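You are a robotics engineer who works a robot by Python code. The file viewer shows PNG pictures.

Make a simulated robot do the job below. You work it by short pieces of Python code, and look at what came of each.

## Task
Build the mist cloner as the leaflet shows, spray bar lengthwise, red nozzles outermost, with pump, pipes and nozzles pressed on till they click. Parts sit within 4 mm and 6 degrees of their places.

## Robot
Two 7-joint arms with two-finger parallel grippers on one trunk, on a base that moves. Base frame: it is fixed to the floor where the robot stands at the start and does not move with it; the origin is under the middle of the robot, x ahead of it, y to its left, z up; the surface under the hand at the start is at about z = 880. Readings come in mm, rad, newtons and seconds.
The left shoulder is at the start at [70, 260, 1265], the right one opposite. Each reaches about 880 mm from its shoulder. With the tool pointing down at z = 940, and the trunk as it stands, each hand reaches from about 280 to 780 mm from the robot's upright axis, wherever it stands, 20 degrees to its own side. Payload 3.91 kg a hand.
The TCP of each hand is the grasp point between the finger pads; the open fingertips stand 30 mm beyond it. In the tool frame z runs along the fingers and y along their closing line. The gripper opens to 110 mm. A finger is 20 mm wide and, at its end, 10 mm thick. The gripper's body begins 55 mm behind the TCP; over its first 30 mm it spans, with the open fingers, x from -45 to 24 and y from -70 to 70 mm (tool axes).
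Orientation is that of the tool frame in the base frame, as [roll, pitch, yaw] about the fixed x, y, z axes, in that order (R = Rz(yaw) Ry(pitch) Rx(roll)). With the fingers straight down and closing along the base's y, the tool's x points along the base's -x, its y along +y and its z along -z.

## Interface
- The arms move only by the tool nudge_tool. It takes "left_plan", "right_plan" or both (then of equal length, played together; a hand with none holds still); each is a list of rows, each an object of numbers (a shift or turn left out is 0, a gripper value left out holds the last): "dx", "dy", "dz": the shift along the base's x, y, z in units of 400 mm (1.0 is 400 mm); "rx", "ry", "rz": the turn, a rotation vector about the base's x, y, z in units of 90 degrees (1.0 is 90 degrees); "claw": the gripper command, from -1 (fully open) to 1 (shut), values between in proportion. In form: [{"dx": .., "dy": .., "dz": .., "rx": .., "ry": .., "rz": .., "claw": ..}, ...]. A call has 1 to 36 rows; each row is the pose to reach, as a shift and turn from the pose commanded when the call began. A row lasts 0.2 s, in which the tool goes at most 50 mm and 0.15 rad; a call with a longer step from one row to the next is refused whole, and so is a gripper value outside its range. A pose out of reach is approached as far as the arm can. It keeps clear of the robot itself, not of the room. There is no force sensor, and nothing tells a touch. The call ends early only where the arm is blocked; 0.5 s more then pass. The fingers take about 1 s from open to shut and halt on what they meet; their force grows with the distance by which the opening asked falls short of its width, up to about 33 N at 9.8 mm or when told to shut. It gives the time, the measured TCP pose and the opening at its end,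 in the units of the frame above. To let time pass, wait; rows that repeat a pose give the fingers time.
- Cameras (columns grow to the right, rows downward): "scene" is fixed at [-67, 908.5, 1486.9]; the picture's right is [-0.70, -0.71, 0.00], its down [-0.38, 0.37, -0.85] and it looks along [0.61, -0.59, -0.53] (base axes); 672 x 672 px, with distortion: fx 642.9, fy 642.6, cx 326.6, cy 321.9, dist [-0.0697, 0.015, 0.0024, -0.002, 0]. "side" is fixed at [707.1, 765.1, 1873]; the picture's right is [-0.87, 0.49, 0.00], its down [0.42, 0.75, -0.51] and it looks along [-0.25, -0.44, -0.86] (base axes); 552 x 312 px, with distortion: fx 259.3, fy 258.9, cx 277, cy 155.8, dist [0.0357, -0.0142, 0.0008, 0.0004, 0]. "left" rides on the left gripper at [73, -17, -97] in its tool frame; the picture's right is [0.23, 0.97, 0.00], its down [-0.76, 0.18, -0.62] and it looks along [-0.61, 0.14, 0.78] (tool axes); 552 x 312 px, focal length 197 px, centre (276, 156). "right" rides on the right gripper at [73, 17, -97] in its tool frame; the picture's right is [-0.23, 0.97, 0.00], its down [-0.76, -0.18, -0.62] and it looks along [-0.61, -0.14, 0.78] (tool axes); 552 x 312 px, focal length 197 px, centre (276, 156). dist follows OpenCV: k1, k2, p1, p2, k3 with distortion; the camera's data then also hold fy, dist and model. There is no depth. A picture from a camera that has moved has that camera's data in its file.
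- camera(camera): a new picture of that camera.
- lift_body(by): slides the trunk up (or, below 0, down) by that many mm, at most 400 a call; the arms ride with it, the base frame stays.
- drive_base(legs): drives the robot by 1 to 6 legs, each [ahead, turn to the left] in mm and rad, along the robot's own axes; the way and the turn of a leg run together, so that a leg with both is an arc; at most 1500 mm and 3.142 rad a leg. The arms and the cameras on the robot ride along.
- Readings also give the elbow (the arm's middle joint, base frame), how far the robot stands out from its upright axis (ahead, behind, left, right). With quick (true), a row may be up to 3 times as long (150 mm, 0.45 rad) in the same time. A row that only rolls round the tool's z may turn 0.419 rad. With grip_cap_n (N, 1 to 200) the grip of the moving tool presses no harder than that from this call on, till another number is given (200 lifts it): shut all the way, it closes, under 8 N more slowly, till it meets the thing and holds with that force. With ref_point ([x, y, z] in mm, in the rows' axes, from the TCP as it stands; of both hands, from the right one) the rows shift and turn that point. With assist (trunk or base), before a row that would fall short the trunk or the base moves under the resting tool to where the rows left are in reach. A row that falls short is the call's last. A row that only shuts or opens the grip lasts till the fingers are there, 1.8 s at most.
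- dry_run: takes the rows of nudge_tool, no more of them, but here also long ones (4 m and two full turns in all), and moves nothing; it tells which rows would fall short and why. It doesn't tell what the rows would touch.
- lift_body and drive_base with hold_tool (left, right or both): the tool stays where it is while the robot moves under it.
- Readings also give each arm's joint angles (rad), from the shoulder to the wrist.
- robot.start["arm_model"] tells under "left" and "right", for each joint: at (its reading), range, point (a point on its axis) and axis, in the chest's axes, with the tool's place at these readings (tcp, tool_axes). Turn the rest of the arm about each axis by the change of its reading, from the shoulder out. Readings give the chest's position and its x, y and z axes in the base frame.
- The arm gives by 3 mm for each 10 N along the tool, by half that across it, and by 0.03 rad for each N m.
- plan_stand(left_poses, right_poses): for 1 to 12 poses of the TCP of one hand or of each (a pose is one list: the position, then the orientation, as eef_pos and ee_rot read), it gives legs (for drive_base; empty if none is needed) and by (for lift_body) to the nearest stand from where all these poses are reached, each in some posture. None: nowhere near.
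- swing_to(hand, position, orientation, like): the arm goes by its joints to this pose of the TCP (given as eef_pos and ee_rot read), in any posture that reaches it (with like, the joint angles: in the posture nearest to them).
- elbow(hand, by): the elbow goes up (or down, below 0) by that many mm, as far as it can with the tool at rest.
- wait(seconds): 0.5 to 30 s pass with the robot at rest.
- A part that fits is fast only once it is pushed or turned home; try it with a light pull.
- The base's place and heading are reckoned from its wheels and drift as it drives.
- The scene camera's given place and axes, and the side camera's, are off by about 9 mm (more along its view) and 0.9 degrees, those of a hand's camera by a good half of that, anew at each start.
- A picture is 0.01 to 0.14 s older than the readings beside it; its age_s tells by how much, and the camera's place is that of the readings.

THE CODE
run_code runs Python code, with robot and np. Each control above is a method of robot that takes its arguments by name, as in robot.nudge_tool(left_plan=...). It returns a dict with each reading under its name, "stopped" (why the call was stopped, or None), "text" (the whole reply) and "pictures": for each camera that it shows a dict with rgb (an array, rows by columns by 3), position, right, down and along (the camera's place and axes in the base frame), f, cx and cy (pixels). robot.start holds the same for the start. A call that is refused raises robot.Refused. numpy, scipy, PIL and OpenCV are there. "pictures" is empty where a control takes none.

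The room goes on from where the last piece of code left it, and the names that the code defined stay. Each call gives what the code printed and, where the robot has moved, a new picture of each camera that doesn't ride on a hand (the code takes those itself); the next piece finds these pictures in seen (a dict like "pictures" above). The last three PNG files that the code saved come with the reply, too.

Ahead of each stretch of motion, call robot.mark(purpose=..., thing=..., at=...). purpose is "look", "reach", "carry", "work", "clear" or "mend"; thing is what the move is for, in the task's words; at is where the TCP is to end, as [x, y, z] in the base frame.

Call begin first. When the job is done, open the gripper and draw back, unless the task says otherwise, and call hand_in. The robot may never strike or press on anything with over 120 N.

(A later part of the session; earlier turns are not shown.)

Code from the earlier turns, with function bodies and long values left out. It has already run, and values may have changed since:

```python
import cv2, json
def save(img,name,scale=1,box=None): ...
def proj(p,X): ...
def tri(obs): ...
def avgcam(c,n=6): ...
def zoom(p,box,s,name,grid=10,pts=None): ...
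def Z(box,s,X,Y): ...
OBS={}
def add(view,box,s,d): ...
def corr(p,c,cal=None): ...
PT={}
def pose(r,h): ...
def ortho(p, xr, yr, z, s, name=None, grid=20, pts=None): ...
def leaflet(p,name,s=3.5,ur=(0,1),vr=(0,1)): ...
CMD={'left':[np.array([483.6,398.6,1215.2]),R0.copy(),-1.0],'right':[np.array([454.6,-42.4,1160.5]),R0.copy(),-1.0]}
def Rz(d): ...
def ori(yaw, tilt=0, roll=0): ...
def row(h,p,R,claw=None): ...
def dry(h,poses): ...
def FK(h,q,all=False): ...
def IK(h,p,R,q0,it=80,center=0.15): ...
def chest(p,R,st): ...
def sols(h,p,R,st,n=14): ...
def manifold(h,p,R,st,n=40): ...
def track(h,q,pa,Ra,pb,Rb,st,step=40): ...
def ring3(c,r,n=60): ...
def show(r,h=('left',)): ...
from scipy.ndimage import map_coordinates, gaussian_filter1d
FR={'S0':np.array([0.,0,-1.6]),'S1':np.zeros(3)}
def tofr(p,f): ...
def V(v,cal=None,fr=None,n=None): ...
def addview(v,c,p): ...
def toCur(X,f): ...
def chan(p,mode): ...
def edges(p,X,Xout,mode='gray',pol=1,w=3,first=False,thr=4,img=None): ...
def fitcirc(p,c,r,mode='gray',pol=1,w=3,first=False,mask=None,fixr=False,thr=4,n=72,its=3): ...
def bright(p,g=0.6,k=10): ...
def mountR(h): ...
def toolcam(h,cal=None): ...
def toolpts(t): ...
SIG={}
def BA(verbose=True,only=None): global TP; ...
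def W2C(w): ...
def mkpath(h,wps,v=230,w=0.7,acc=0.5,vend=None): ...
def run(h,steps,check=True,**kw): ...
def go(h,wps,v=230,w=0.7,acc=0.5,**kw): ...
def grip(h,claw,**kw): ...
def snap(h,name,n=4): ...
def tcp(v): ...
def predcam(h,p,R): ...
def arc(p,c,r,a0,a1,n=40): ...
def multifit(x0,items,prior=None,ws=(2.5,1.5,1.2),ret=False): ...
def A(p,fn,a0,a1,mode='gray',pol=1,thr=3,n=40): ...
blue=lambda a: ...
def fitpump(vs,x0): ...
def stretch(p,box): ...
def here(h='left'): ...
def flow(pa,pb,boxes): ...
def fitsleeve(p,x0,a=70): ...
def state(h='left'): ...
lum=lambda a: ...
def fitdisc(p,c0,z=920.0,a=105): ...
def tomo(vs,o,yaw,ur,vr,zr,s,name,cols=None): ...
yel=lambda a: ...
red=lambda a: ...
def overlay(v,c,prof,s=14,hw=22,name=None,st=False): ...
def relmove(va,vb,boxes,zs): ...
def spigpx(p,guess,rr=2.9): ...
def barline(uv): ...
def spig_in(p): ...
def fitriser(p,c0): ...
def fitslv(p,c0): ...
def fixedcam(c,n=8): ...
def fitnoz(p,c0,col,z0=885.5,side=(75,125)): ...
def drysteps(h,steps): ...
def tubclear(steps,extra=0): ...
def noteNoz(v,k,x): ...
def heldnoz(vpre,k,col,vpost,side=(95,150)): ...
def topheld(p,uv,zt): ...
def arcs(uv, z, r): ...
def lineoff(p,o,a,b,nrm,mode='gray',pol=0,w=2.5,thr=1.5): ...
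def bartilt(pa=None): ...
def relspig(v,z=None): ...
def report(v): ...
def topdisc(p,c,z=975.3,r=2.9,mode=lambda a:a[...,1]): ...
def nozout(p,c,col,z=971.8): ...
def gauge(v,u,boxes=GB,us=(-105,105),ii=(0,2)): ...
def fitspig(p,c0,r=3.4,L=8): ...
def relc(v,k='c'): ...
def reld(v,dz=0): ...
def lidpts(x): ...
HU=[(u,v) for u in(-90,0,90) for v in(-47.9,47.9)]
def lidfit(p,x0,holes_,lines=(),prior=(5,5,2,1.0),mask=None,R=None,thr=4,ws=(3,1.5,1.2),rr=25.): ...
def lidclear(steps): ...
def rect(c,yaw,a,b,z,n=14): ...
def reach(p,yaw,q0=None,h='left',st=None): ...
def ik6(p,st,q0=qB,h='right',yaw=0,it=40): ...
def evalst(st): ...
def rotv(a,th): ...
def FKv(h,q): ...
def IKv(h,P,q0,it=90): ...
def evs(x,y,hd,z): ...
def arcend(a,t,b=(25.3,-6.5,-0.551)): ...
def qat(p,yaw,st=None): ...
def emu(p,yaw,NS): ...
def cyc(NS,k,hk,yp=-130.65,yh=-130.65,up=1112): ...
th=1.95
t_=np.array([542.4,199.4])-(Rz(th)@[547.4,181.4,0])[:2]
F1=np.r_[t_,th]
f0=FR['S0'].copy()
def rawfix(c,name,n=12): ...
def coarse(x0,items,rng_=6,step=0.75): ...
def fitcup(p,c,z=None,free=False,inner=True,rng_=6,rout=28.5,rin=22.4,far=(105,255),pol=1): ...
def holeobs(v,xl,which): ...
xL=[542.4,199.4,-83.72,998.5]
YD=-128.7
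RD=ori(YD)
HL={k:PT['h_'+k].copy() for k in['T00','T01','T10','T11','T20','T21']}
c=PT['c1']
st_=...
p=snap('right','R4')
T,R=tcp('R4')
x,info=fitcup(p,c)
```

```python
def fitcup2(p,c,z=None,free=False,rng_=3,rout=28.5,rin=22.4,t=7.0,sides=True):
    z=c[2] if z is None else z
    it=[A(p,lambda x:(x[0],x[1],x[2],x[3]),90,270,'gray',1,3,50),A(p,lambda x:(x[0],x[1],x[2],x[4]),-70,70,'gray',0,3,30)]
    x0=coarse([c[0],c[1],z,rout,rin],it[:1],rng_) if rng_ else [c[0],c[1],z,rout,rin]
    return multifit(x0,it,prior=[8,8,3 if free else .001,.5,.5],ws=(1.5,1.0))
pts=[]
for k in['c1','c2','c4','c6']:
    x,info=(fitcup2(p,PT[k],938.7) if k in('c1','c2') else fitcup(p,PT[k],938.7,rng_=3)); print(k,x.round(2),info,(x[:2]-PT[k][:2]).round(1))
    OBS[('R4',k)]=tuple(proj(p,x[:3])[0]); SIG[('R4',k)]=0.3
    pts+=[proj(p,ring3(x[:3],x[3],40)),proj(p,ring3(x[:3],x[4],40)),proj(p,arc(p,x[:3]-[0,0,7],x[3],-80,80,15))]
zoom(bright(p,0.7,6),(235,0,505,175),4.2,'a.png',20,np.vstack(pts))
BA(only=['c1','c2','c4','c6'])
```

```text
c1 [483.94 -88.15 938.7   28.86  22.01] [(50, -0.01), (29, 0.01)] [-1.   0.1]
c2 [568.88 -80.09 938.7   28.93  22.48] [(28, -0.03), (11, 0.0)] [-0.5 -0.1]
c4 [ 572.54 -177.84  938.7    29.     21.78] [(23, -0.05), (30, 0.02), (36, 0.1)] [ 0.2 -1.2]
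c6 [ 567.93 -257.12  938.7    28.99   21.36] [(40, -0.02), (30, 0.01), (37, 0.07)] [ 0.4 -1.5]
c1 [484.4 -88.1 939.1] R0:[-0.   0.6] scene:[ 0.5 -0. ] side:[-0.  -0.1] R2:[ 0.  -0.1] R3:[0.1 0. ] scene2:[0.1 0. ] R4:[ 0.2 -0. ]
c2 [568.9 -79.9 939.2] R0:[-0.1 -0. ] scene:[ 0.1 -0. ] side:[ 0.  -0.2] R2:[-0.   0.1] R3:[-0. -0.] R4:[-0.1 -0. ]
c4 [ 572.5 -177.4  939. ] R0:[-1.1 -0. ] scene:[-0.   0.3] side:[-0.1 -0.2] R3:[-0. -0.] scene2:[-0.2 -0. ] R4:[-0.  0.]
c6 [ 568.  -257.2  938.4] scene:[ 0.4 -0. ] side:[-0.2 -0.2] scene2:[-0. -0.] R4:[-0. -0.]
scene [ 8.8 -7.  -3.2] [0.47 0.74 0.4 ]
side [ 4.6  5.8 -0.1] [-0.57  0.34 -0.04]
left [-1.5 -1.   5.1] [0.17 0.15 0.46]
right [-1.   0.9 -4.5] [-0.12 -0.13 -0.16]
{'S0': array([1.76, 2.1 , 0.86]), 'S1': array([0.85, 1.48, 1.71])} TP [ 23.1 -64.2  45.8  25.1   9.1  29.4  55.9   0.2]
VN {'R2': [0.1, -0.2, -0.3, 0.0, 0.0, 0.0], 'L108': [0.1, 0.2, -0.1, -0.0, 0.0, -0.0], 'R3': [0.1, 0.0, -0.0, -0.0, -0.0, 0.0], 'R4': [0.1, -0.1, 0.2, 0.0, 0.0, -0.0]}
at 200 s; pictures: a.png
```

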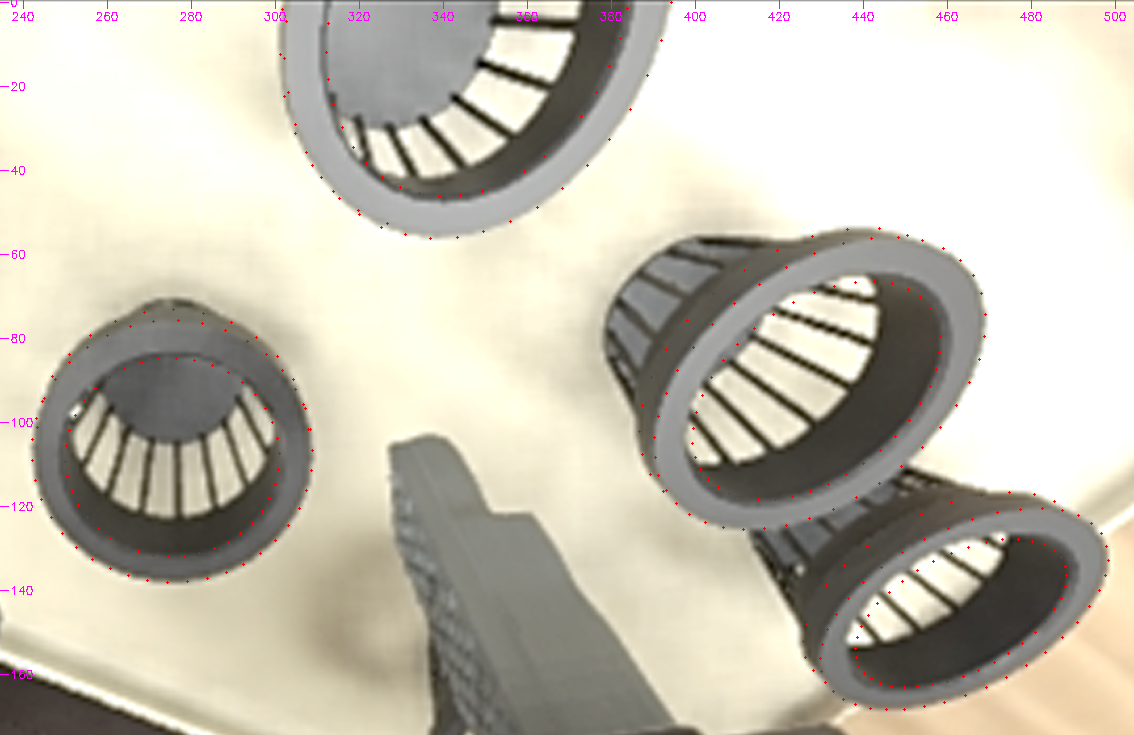

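```python
tg=np.array([484.6,-87.2,963.5])
r=go('right',[(tg,None,W2C(68))],v=110)
p=snap('right','R5'); T,R=tcp('R5'); x,info=fitcup2(p,PT['c1'],939.0,rout=29); print(T,x.round(2),info,(R.T@(x[:3]-T)).round(2))
x,info=fitcup2(p,x,939.0,free=True,rng_=0,rout=28.9,rin=22.3); print(x.round(2))
zoom(bright(p,0.7,6),(195,70,365,200),6,'a.png',20,proj(p,ring3(x[:3],x[3],40)))
```

```text
t=200.9 stopped=None base=[-39.4, -12.3, 0.698] chest=[-38.6, -10.9, 1406.5]
 right: p=[484.2 -87.9 963.5] cmd=[484.6 -87.2 963.5] drot=[ 0.04 -0.22 -0.02] w=67.9 q=[1.433, 1.051, -2.164, 2.07, -0.948, -0.384, -0.852] el=[541.8, -273.4, 1361.3]
[484.1774592  -87.90005536 963.54489359] [484.43 -88.53 939.    28.99  22.71] [(50, 0.01), (29, -0.02)] [-0.42  0.55 24.54]
[484.78 -88.25 939.74  28.83  22.56]
at 201 s; pictures: scene, side, a.png
```

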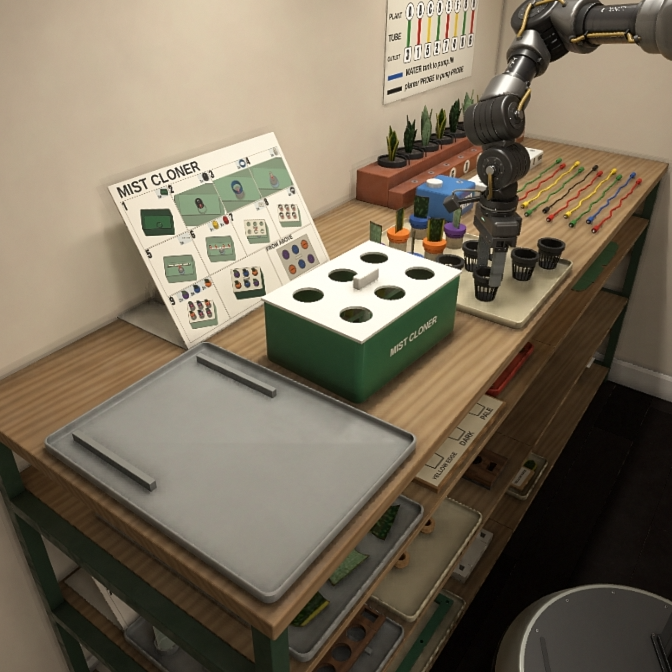

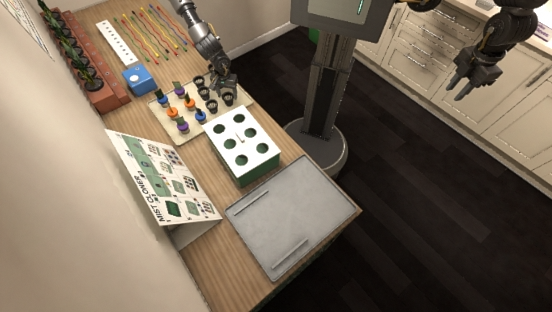

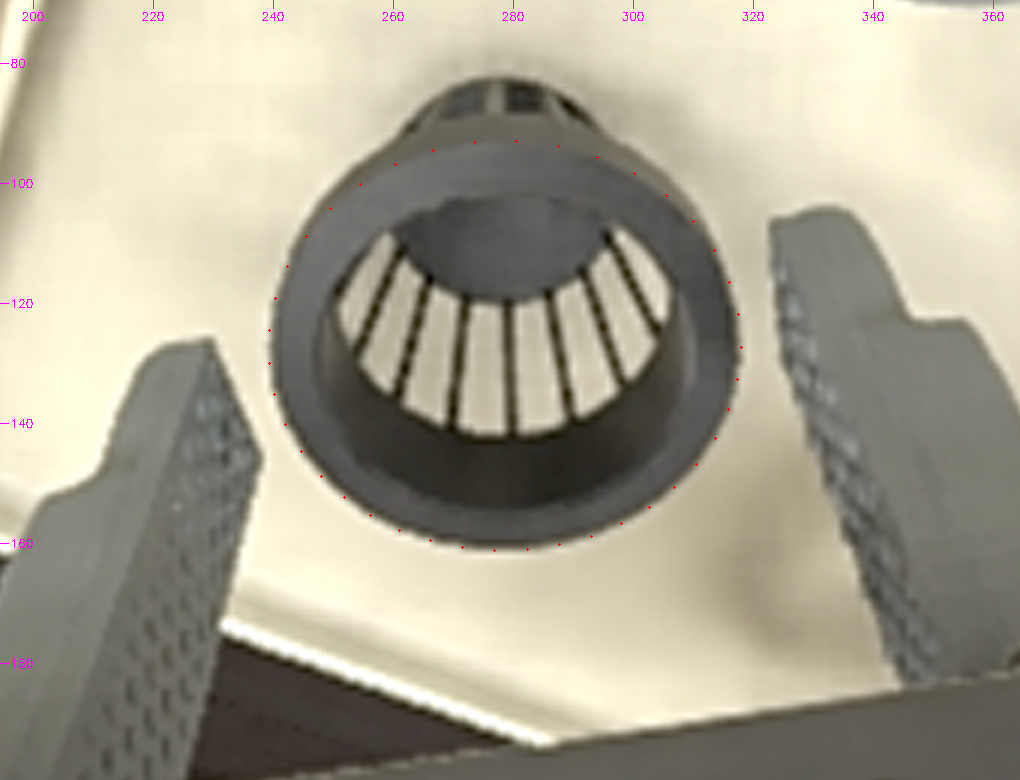

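```python
r=grip('right',W2C(51.5))
p=snap('right','R6'); T,R=tcp('R6')
def heldcup(v,hz=24.5):
    p=V(v); T,R=tcp(v); c=T+R@[0,0,hz]
    it=[A(p,lambda x:(x[0],x[1],x[2],x[3]),125,235,'gray',0,3,40),A(p,lambda x:(x[0],x[1],x[2],x[4]),-70,70,'gray',0,3,30),A(p,lambda x:(x[0],x[1],x[2],x[3]),40,60,'gray',0,3,8),A(p,lambda x:(x[0],x[1],x[2],x[3]),-60,-40,'gray',0,3,8)]
    x0=coarse([*c,29,22.6],[A(p,lambda x:(x[0],x[1],x[2],x[3]),125,235,'gray',1,3,40)],3,0.5)
    x,info=multifit(x0,it[:2],prior=[8,8,.001,.2,.2],ws=(2,1.2)); return R.T@(x[:3]-T),x,info
hc,x,info=heldcup('R6'); print(T,hc.round(2),x.round(2),info)
zoom(bright(p,0.7,6),(195,70,365,200),6,'a.png',20,proj(p,ring3(x[:3],x[3],40)))
```

```text
t=201.7 stopped=None base=[-39.4, -12.3, 0.698] chest=[-38.5, -10.9, 1406.5]
 right: p=[483.6 -89.4 963.9] cmd=[484.6 -87.2 963.5] drot=[ 0.04 -0.22 -0.02] w=53.4 q=[1.433, 1.054, -2.164, 2.07, -0.948, -0.384, -0.855] el=[541.3, -273.3, 1360.1]
[484.64235279 -89.14845252 963.88900633] [-0.98  0.22 24.5 ] [484.27 -90.02 939.39  28.15  23.4 ] [(40, -0.03), (27, 0.0)]
at 202 s; pictures: scene, side, a.png
```

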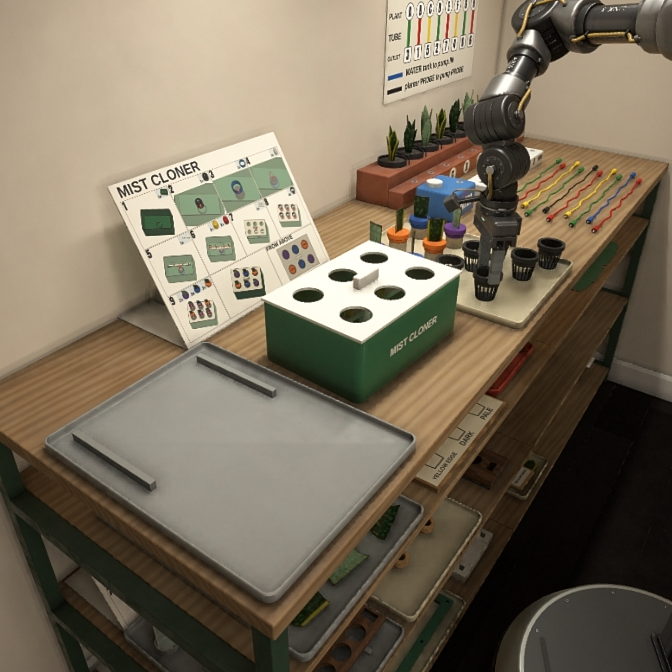

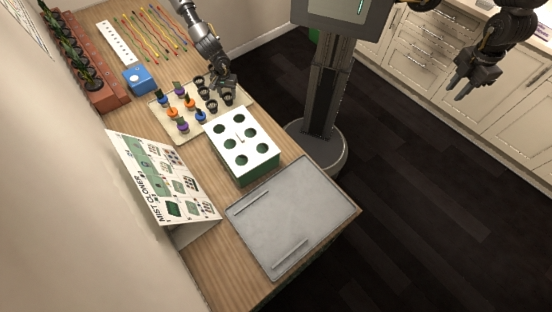

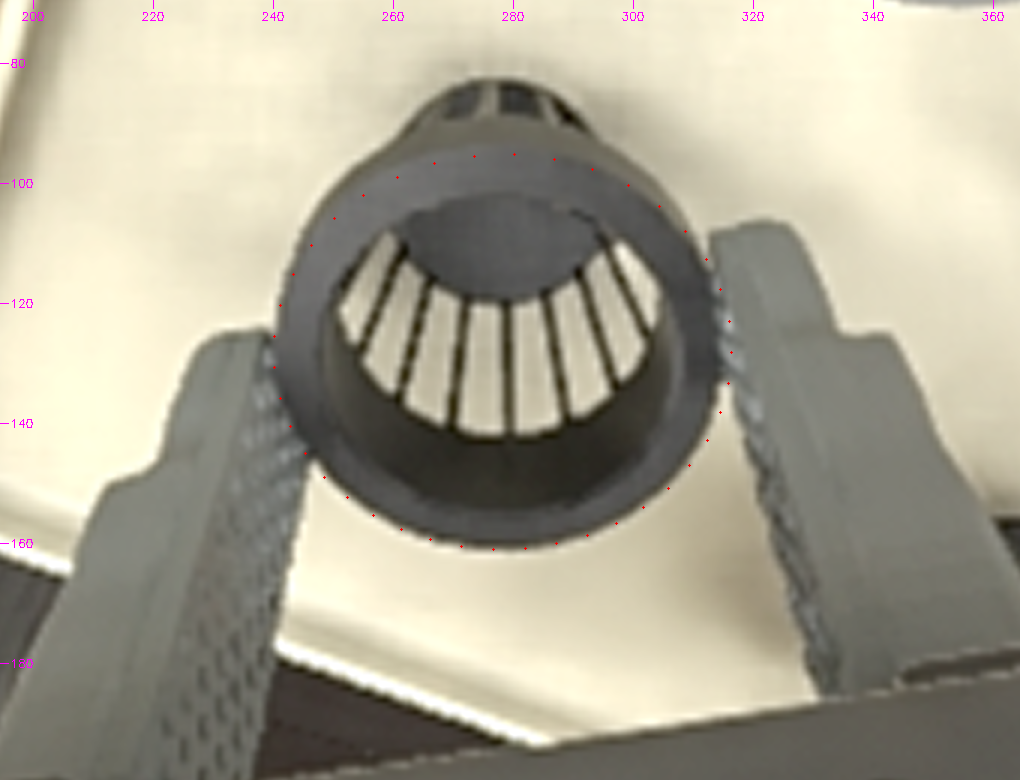

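```python
held=np.array([-0.4,0.2,24.5]); h_=HL['T01']
tg=np.array([h_[0],h_[1],998.7+52.5+8])-RD@held
robot.mark(purpose='carry',thing='net cup',at=[round(tg[0],1),round(tg[1],1),1030])
def cupclear(steps,hz=24.5,H=52.5):
    m=1e9; Q=Rz(6.27)
    for (p0,_,_),(p1,_,_) in zip(steps[:-1],steps[1:]):
        for t in(0,.25,.5,.75):
            p_=p0+(p1-p0)*t; l=(p_-[542.5,199.3,0])@Q; zb=p_[2]-hz-H
            d1=max(abs(l[0])-100.5-25,abs(l[1])-145-25,zb-998.7); d2=max(abs(l[0])-6-25,abs(l[1])-27.5-25,zb-1020.5); m=min(m,d1,d2)
    return round(m,1)
c0=CMD['right'][0]
st_=mkpath('right',[(np.array([c0[0]+3,c0[1]+10,1112.]),None,None,75,200),(np.array([tg[0],tg[1],1118.]),None,None,25),(tg,None,None,0,100)],v=240)
print(len(st_),cupclear(st_[:-2]))
r=run('right',st_)
p=snap('right','R7'); T,R=tcp('R7'); print(T,T+R@held,h_)
save(p['rgb'],'a.png',2); print(flow(V('R6'),p,[(255,88,300,115)]))
```

```text
15 17.9
t=205.4 stopped=None base=[-39.4, -12.3, 0.698] chest=[-39.9, -9.8, 1407.5]
 right: p=[ 579.2  295.8 1083.6] cmd=[ 580.2  294.4 1083.7] drot=[ 0.04 -0.22 -0.02] w=53.4 q=[1.613, 0.044, -2.115, 0.757, -1.206, 0.414, -0.988] el=[466.1, 87.9, 1407.8]
[ 579.27151205  295.68746755 1083.8352487 ] [ 579.2837298   295.2719894  1059.33469302] [580.12976808 293.98438945 998.8786286 ]
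[(0.99, -12.84, 0.782)]
at 205 s; pictures: scene, side, a.png
```

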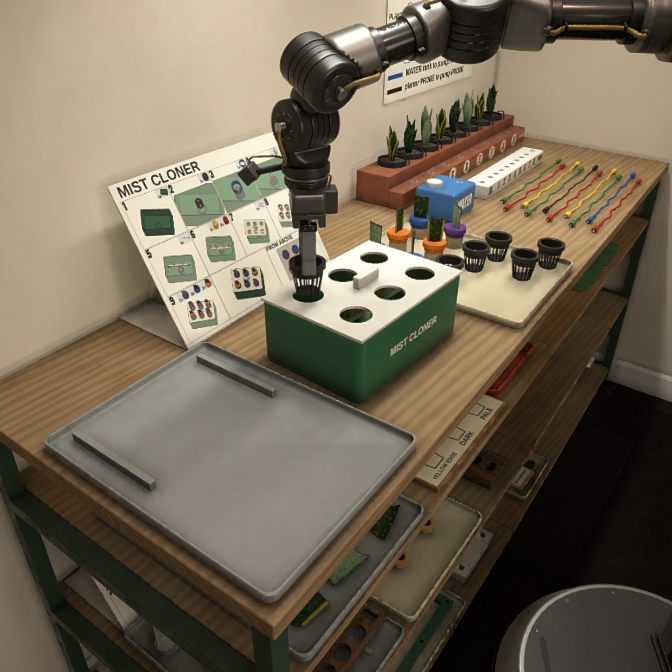

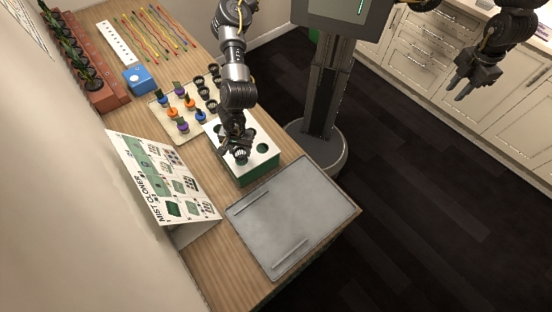

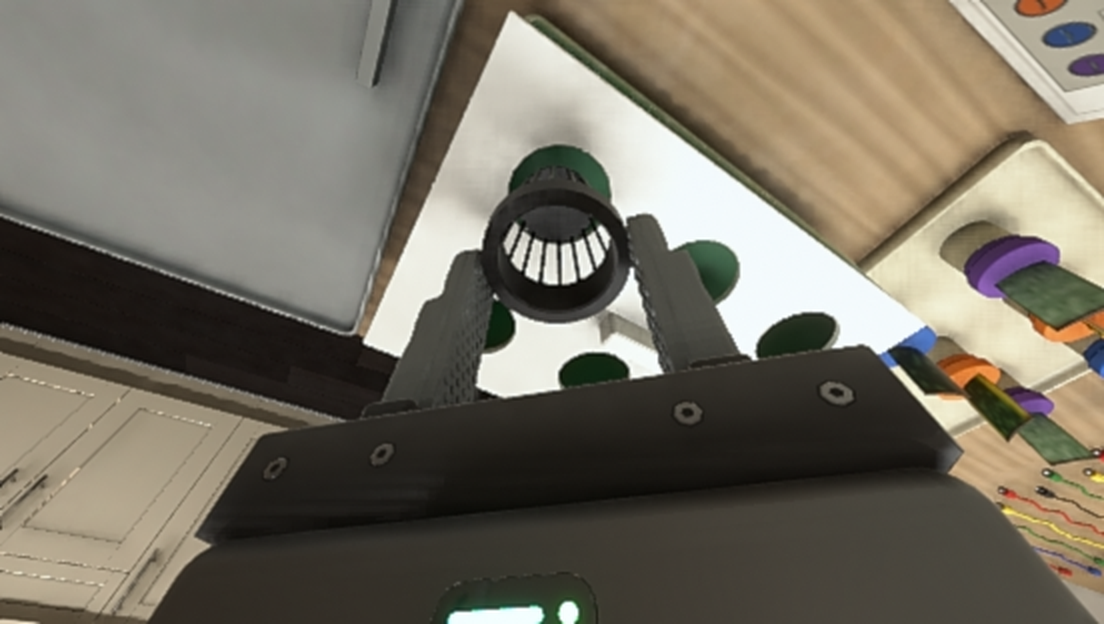

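```python
def fithole(p,c,a=85):
    return multifit([c[0],c[1],25.],[A(p,lambda x:(x[0],x[1],998.7,x[2]),-a,a,'gray',1,6,40)],prior=[5,5,.15],ws=(3,1.5,1.2))
x,info=fithole(p,h_); print(x,info)
hc,xc,info=heldcup('R7'); print(hc,xc,info)
zoom(bright(p,0.7,6),(215,55,345,175),8,'a.png',20,np.r_[proj(p,ring3([x[0],x[1],998.7],25,40)),proj(p,ring3(T+R@held,29,40)),proj(p,ring3(T+R@(held+[0,0,52.5]),18,40))])
ps=fixedcam('scene'); zoom(bright(ps,0.8,3.3),(280,235,340,310),12,'b.png',10,np.r_[proj(ps,ring3(T+R@held,29,24)),proj(ps,ring3(T+R@(held+[0,0,52.5]),18,24))])
```

```text
[580.3883391 294.3114735  25.1421133] [(40, -0.0)]
[-0.39964646 -0.02689577 24.49856292] [ 579.106913    295.41418317 1059.33548852   28.72809461   22.5710081 ] [(40, -0.02), (30, 0.02)]
at 205 s; pictures: a.png, b.png
```

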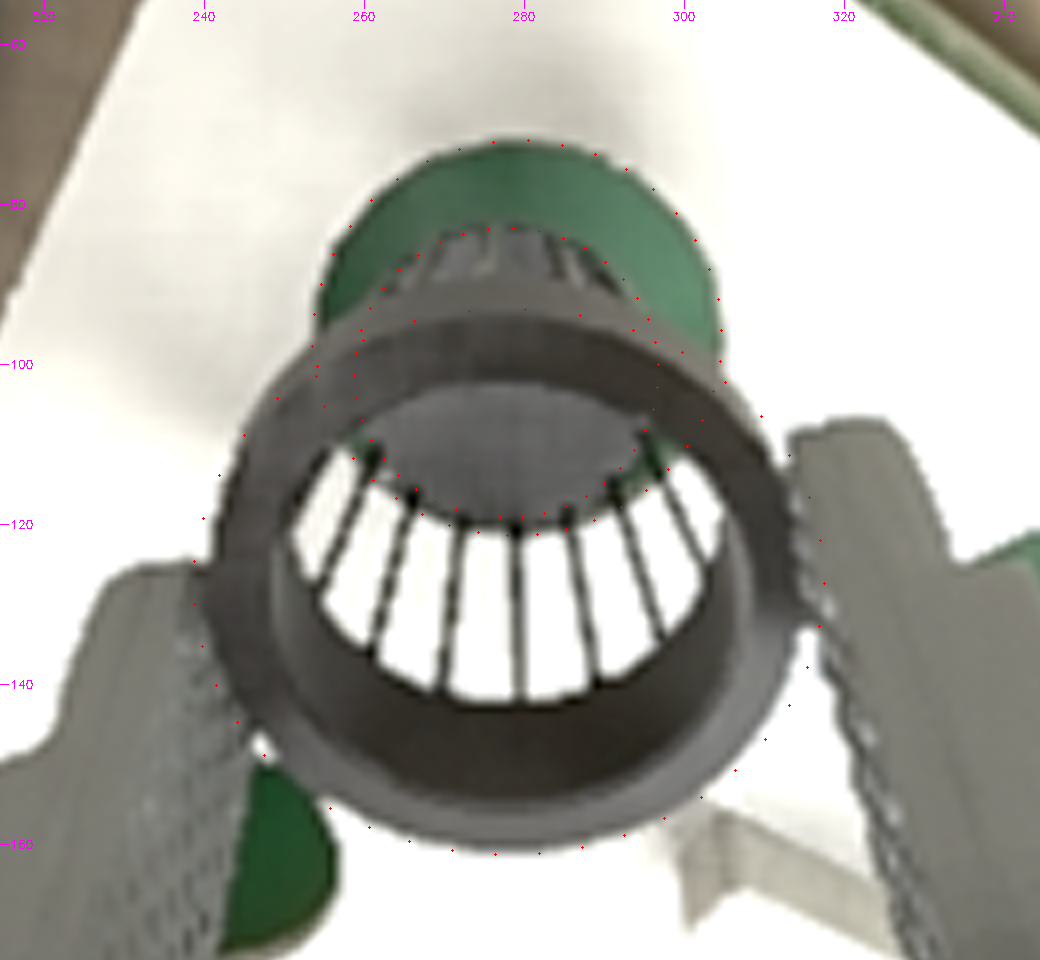

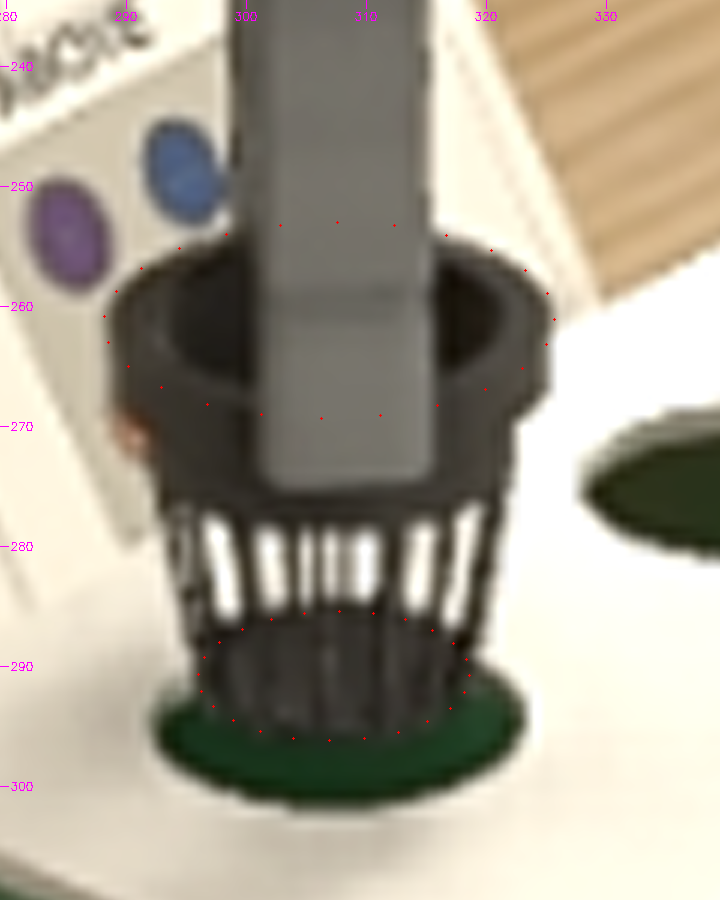

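```python
held=np.array([-0.4,0.0,24.5])
tg=CMD['right'][0]+[0.8,-0.7,0]; tg[2]=1031.3
r=go('right',[(tg,None,None)],v=70)
p=snap('right','R8'); T,R=tcp('R8'); print(T,T+R@held)
hc,xc,info=heldcup('R8'); print(hc,xc,info)
ps=fixedcam('scene'); zoom(bright(ps,0.8,3.3),(280,260,340,315),14,'b.png',10,np.r_[proj(ps,ring3(T+R@held,29,24)),proj(ps,ring3([580.3,294.2,998.7],29,24))])
zoom(bright(p,0.7,6),(215,55,345,175),6,'a.png',20,np.r_[proj(p,ring3([580.3,294.2,998.7],29,40))])
```

```text
t=207.3 stopped=None base=[-39.4, -12.3, 0.698] chest=[-40.1, -9.9, 1407.6]
 right: p=[ 581.6  294.3 1032.3] cmd=[ 581.   293.7 1031.3] drot=[ 0.08 -0.18 -0.19] w=53.4 q=[1.511, 0.0, -2.173, 0.635, -1.133, 0.433, -1.016] el=[453.9, 98.1, 1368.1]
[ 581.16812448  294.27470333 1032.86265063] [ 580.99064644  294.00753972 1008.36148484]
[-1.02702392 -0.12786795 24.49646626] [ 580.49752788  293.59967449 1008.36280117   28.22705485   23.00870319] [(40, -0.02), (29, -0.07)]
at 207 s; pictures: scene, side, b.png, a.png
```

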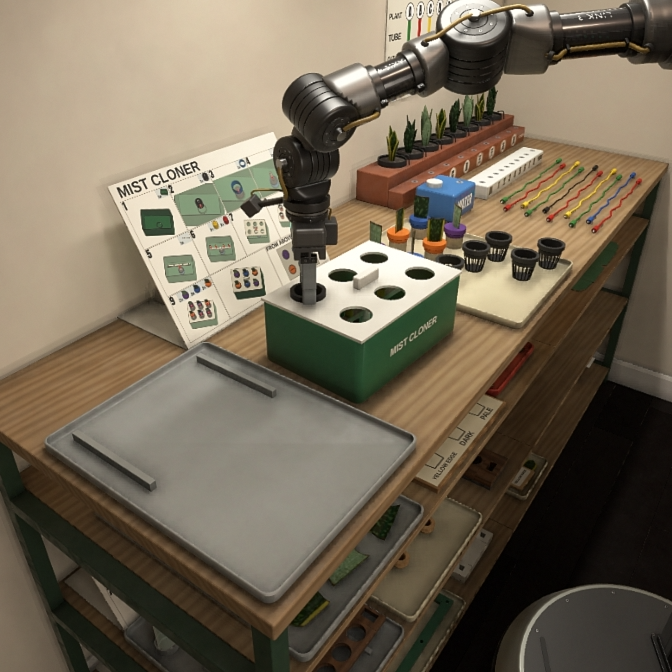

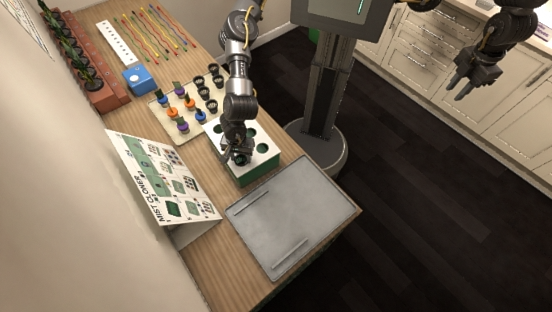

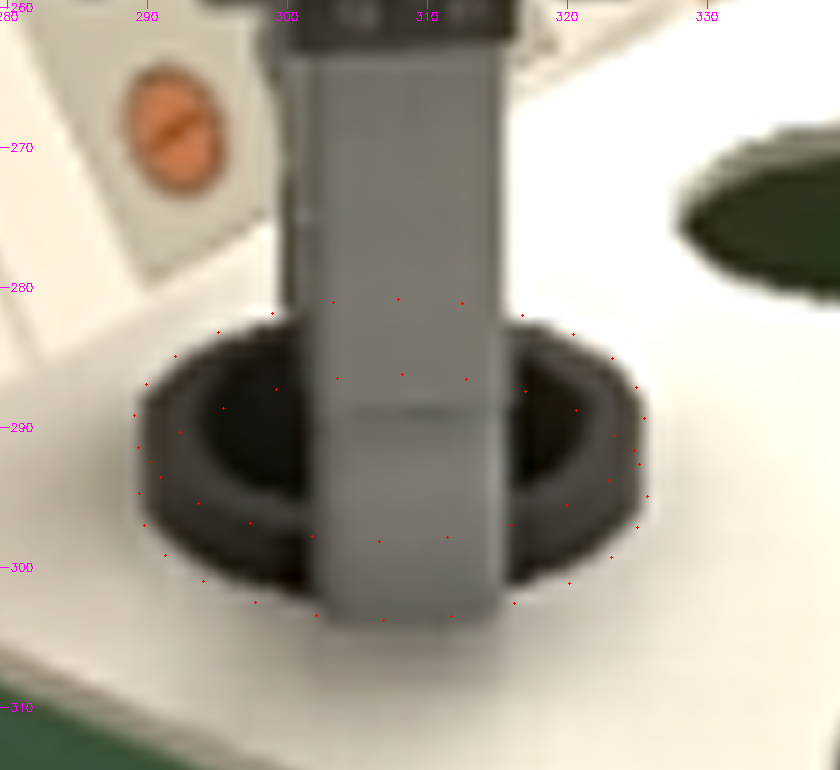

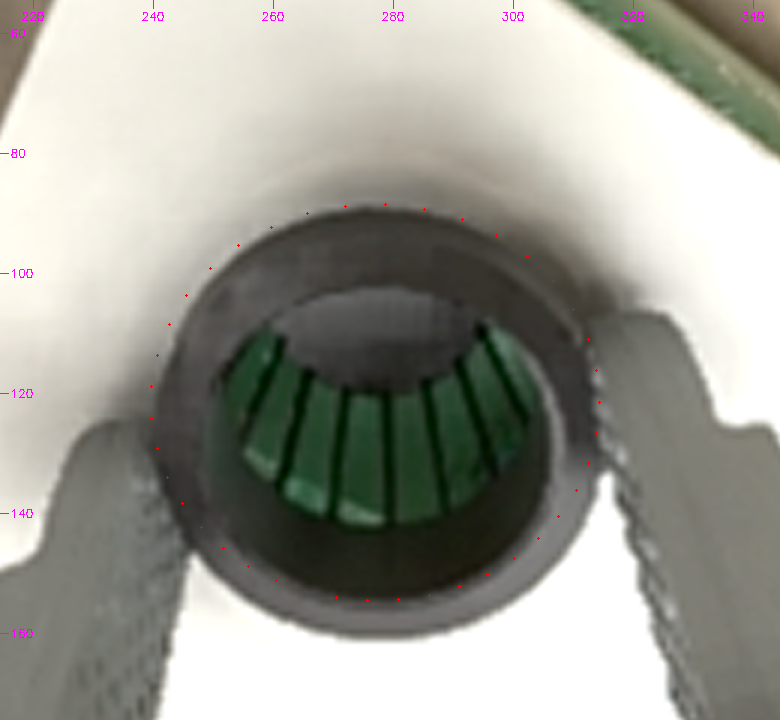

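```python
def release_to(tg,Rn=None,w_open=68,w_next=70,dz=-1.2,up=1075,thing='net cup',nxt='net cup',zapp=1030,v=240):
    c0=CMD['right'][0].copy(); R_=CMD['right'][1]; c0[2]+=dz
    Rn=R_ if Rn is None else Rn
    robot.mark(purpose='clear',thing=thing,at=[round(c0[0],1),round(c0[1],1),up])
    r=run('right',([(c0,R_,CMD['right'][2])] if dz else [])+[(c0,R_,W2C(w_open))],check=False)
    if tg is None: return r
    robot.mark(purpose='reach',thing=nxt,at=np.round(tg,1).tolist())
    st_=mkpath('right',[(np.array([c0[0],c0[1],up+8.]),None,None,30,170),(np.array([tg[0],tg[1]+10,up]),Rn,W2C(w_next),45),(np.array([tg[0],tg[1],min(zapp,up-45)]),None,None,10,170),(np.array(tg,float),None,None,0,110)],v=v)
    return run('right',st_)
def seecup(v,k):
    p=snap('right',v); T,R=tcp(v); x,info=fitcup2(p,PT[k],939.0,rout=29); hc=R.T@(x[:3]-T); print(v,T.round(1),x.round(2),info,'held',hc.round(2))
    save(p['rgb'],'a.png',2); return hc
c=PT['c2']; r=release_to([c[0]+0.2,c[1]+0.5,963.3])
hc=seecup('R9','c2')
ps=fixedcam('scene'); x,info=fitcup(ps,[580.3,294.2,1006.7],inner=False,rng_=2,rout=29); print(x,info)
zoom(bright(ps,0.8,3.3),(280,265,340,315),14,'b.png',10,np.r_[proj(ps,ring3([580.3,294.2,1006.7],29,24)),proj(ps,ring3([580.3,294.2,998.7],29,24))])
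```

```text
t=207.9 stopped=None base=[-39.4, -12.3, 0.698] chest=[-39.7, -9.8, 1407.5]
 right: p=[ 580.7  293.5 1029.7] cmd=[ 581.   293.7 1030.1] drot=[-0.01 -0.11 -0.19] w=67.3 q=[1.508, -0.002, -2.175, 0.632, -1.131, 0.433, -1.016] el=[453.0, 97.2, 1366.1]
t=211.4 stopped=None base=[-39.4, -12.3, 0.698] chest=[-39.4, -9.6, 1407.5]
 right: p=[569.4 -78.7 961.3] cmd=[569.1 -79.4 963.3] drot=[ 0.04 -0.22 -0.02] w=69.6 q=[1.477, 1.028, -2.155, 1.782, -0.923, -0.18, -1.058] el=[546.4, -265.0, 1367.7]
R9 [569.8 -79.3 961.2] [570.06 -80.07 939.    28.89  22.82] [(50, 0.0), (27, 0.09)] held [-0.46  0.63 22.19]
[ 582.73379478  291.88754056 1006.70000001   28.71345763   22.4       ] [(40, -0.0), (30, 0.01)]
at 211 s; pictures: scene, side, a.png, b.png
```

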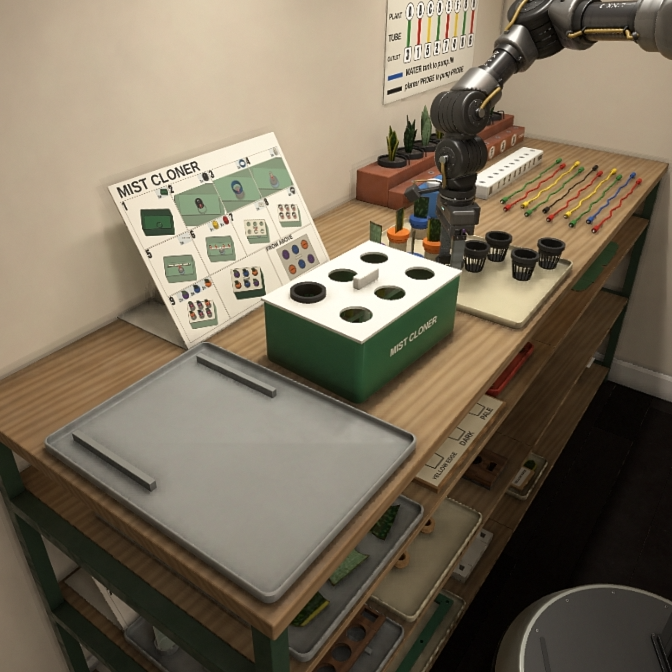

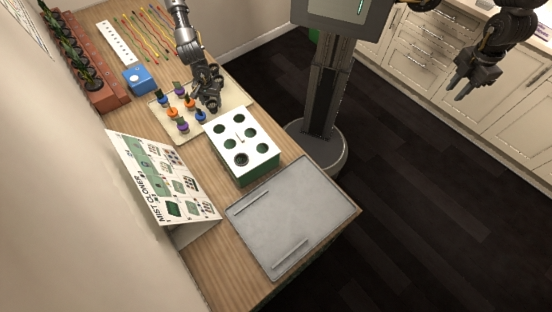

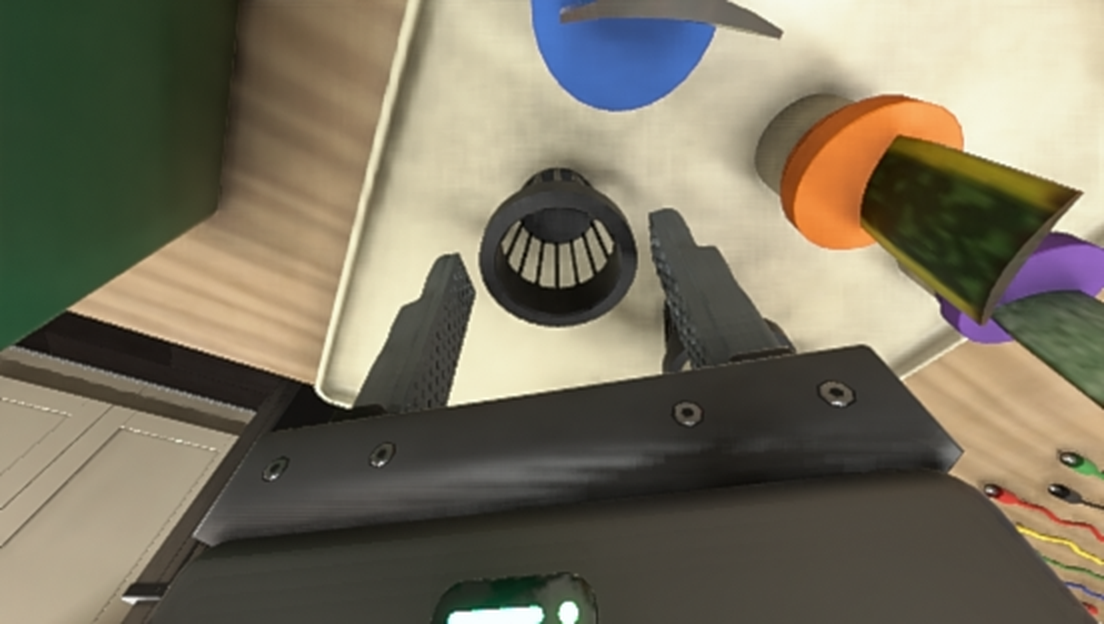

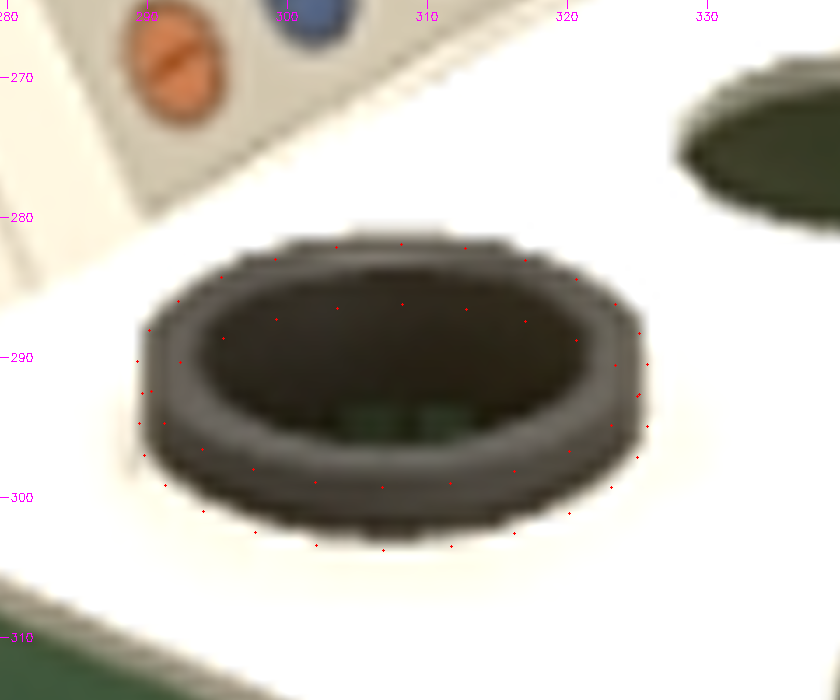

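```python
def pick_carry(hk,hc,vn,dzfix=None,wask=51.5):
    global held
    c0=CMD['right'][0].copy(); R_=CMD['right'][1]
    dz=(24.6-hc[2]) if abs(24.6-hc[2])>1.3 else 0
    c0[2]+=dz
    r=run('right',([(c0,R_,W2C(66))] if dz else [])+[(c0,R_,W2C(wask))],check=False)
    w=r['right_width']
    if not 52<w<57.5: print('odd width',w); return None
    snap('right',vn+'g'); T,R=tcp(vn+'g'); hz=T[2]-939.0
    hh,x,info=heldcup(vn+'g',hz); print('held before',hc.round(2),'after',hh.round(2),x[3:].round(1))
    held=np.array([hc[0] if not dz else hh[0]+0.5,0.1,hz]); h_=HL[hk]
    tg=np.array([h_[0],h_[1],998.7+8+26])-R_@held
    robot.mark(purpose='carry',thing='net cup',at=[round(tg[0],1),round(tg[1],1),1031])
    up=1116. if hk in('T00','T01','T10','T11') else 1105.
    st_=mkpath('right',[(np.array([c0[0],c0[1]+10,up-4]),None,None,75,200),(np.array([tg[0],tg[1],up]),None,None,22),(tg,None,None,0,100)],v=240)
    print(len(st_),'clear',cupclear([s for s in st_ if np.hypot(*(s[0]-tg)[:2])>4]), 'offset on entry',[ (round(s[0][2]),round(np.hypot(*(s[0]-tg)[:2]),1)) for s in st_[-6:]])
    r=run('right',st_)
    if r is None: return None
    p=snap('right',vn); T,R=tcp(vn); x,info=fithole(p,h_,50); hh,xc,inf2=heldcup(vn,hz)
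    print(vn,'cup',(T+R@held).round(2),'hole',x.round(2),info,'prior',h_[:2].round(1),'held',held.round(2),hh.round(2))
    zoom(bright(p,0.7,6),(205,55,355,175),6,'a.png',20,np.r_[proj(p,ring3([x[0],x[1],998.7],25,40)),proj(p,ring3(T+R@held,29,40))])
    return x[:2]-(T+R@held)[:2]
d=pick_carry('T00',hc,'R10'); print(d)
```

```text
t=212.1 stopped=None base=[-39.4, -12.3, 0.698] chest=[-39.5, -9.9, 1407.5]
 right: p=[568.9 -78.1 962.8] cmd=[569.1 -79.4 965.7] drot=[ 0.12 -0.21 -0.14] w=55.0 q=[1.482, 1.031, -2.152, 1.787, -0.929, -0.18, -1.056] el=[545.1, -264.8, 1372.8]
held before [-0.46  0.63 22.19] after [-0.28  0.16 24.26] [28.9 22.5]
16 clear 16.7 offset on entry [(1115, np.float64(53.7)), (1113, np.float64(9.1)), (1091, np.float64(0.0)), (1073, np.float64(0.0)), (1061, np.float64(0.0)), (1057, np.float64(0.0))]
t=215.8 stopped=None base=[-39.4, -12.3, 0.698] chest=[-39.3, -10.0, 1407.8]
 right: p=[ 484.3  283.5 1057. ] cmd=[ 484.8  283.5 1057. ] drot=[ 0.2  -0.21 -0.02] w=54.5 q=[1.595, 0.134, -1.984, 1.248, -1.185, 0.147, -0.63] el=[486.8, 60.2, 1404.9]
R10 cup [ 485.14  284.13 1032.84] hole [485.15 283.51  25.04] [(40, -0.01)] prior [485.  283.6] held [ 0.22  0.1  24.26] [-2.15 -0.28 24.25]
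[ 0.01288598 -0.61906002]
at 216 s; pictures: scene, side, a.png
```

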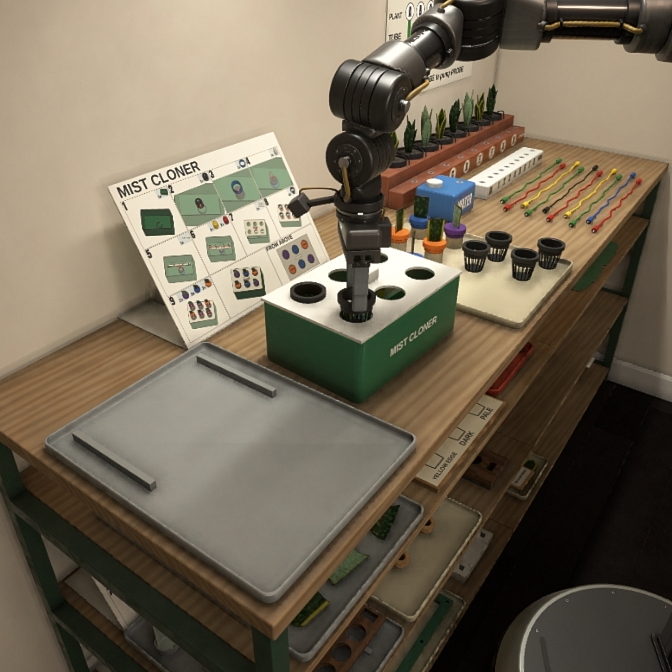

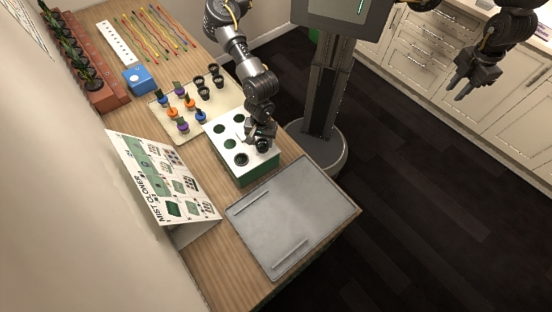

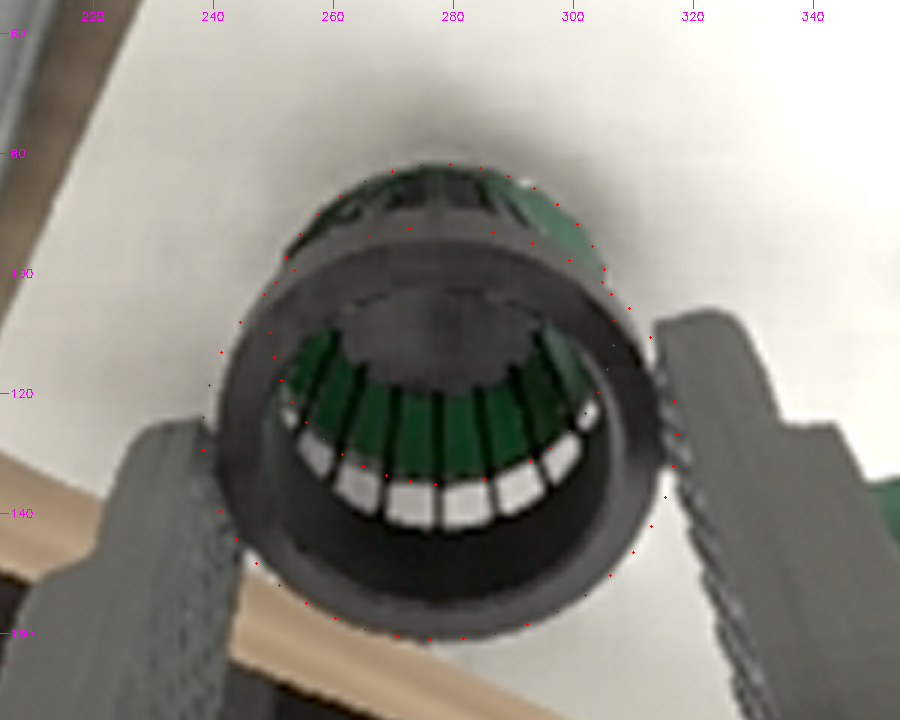

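```python
def seat(d,vn,zrim=1006.7):
    tg=CMD['right'][0]+[*(0.7*np.array(d)),0]; tg[2]=zrim+held[2]-0.4
    r=go('right',[(tg,None,None)],v=60)
    p=snap('right',vn); T,R=tcp(vn); e=(T+R@held); print(vn,'rim at',e.round(2)); return e[2]-zrim
e=seat([0.3,0],'R11')
if e<3:
    c=PT['c3']; r=release_to([c[0],c[1]+0.3,964.0],dz=-(e+0.3) if e>0.7 else 0)
    hc=seecup('R12','c3')
    ps=fixedcam('scene'); zoom(bright(ps,0.8,3.3),(280,265,400,335),8,'b.png',10)
```

```text
t=217.1 stopped=None base=[-39.4, -12.3, 0.698] chest=[-40.5, -10.2, 1407.8]
 right: p=[ 484.6  283.8 1031.4] cmd=[ 485.   283.5 1030.6] drot=[ 0.18 -0.33 -0.08] w=54.5 q=[1.55, 0.124, -2.004, 1.206, -1.152, 0.124, -0.651] el=[482.4, 65.3, 1389.3]
R11 rim at [ 485.45  284.27 1007.76]
t=217.9 stopped=None base=[-39.4, -12.3, 0.698] chest=[-38.3, -10.0, 1407.7]
 right: p=[ 484.1  282.2 1031. ] cmd=[ 485.   283.5 1029.2] drot=[ 0.47 -0.42 -0.08] w=67.4 q=[1.548, 0.127, -2.002, 1.216, -1.148, 0.117, -0.646] el=[484.7, 61.3, 1385.9]
t=222.1 stopped=None base=[-39.4, -12.4, 0.698] chest=[-39.6, -10.6, 1407.1]
 right: p=[ 480.5 -217.3  963.3] cmd=[ 480.3 -217.9  964. ] drot=[ 0.2  -0.12 -0.08] w=69.3 q=[1.36, 1.44, -2.15, 2.098, -0.862, -0.391, -1.248] el=[472.6, -406.0, 1376.1]
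R12 [ 480.7 -217.2  962.8] [ 480.06 -217.98  939.     28.85   22.94] [(50, 0.0), (30, 0.01)] held [-1.14  0.03 23.81]
at 222 s; pictures: scene, side, a.png, b.png
```

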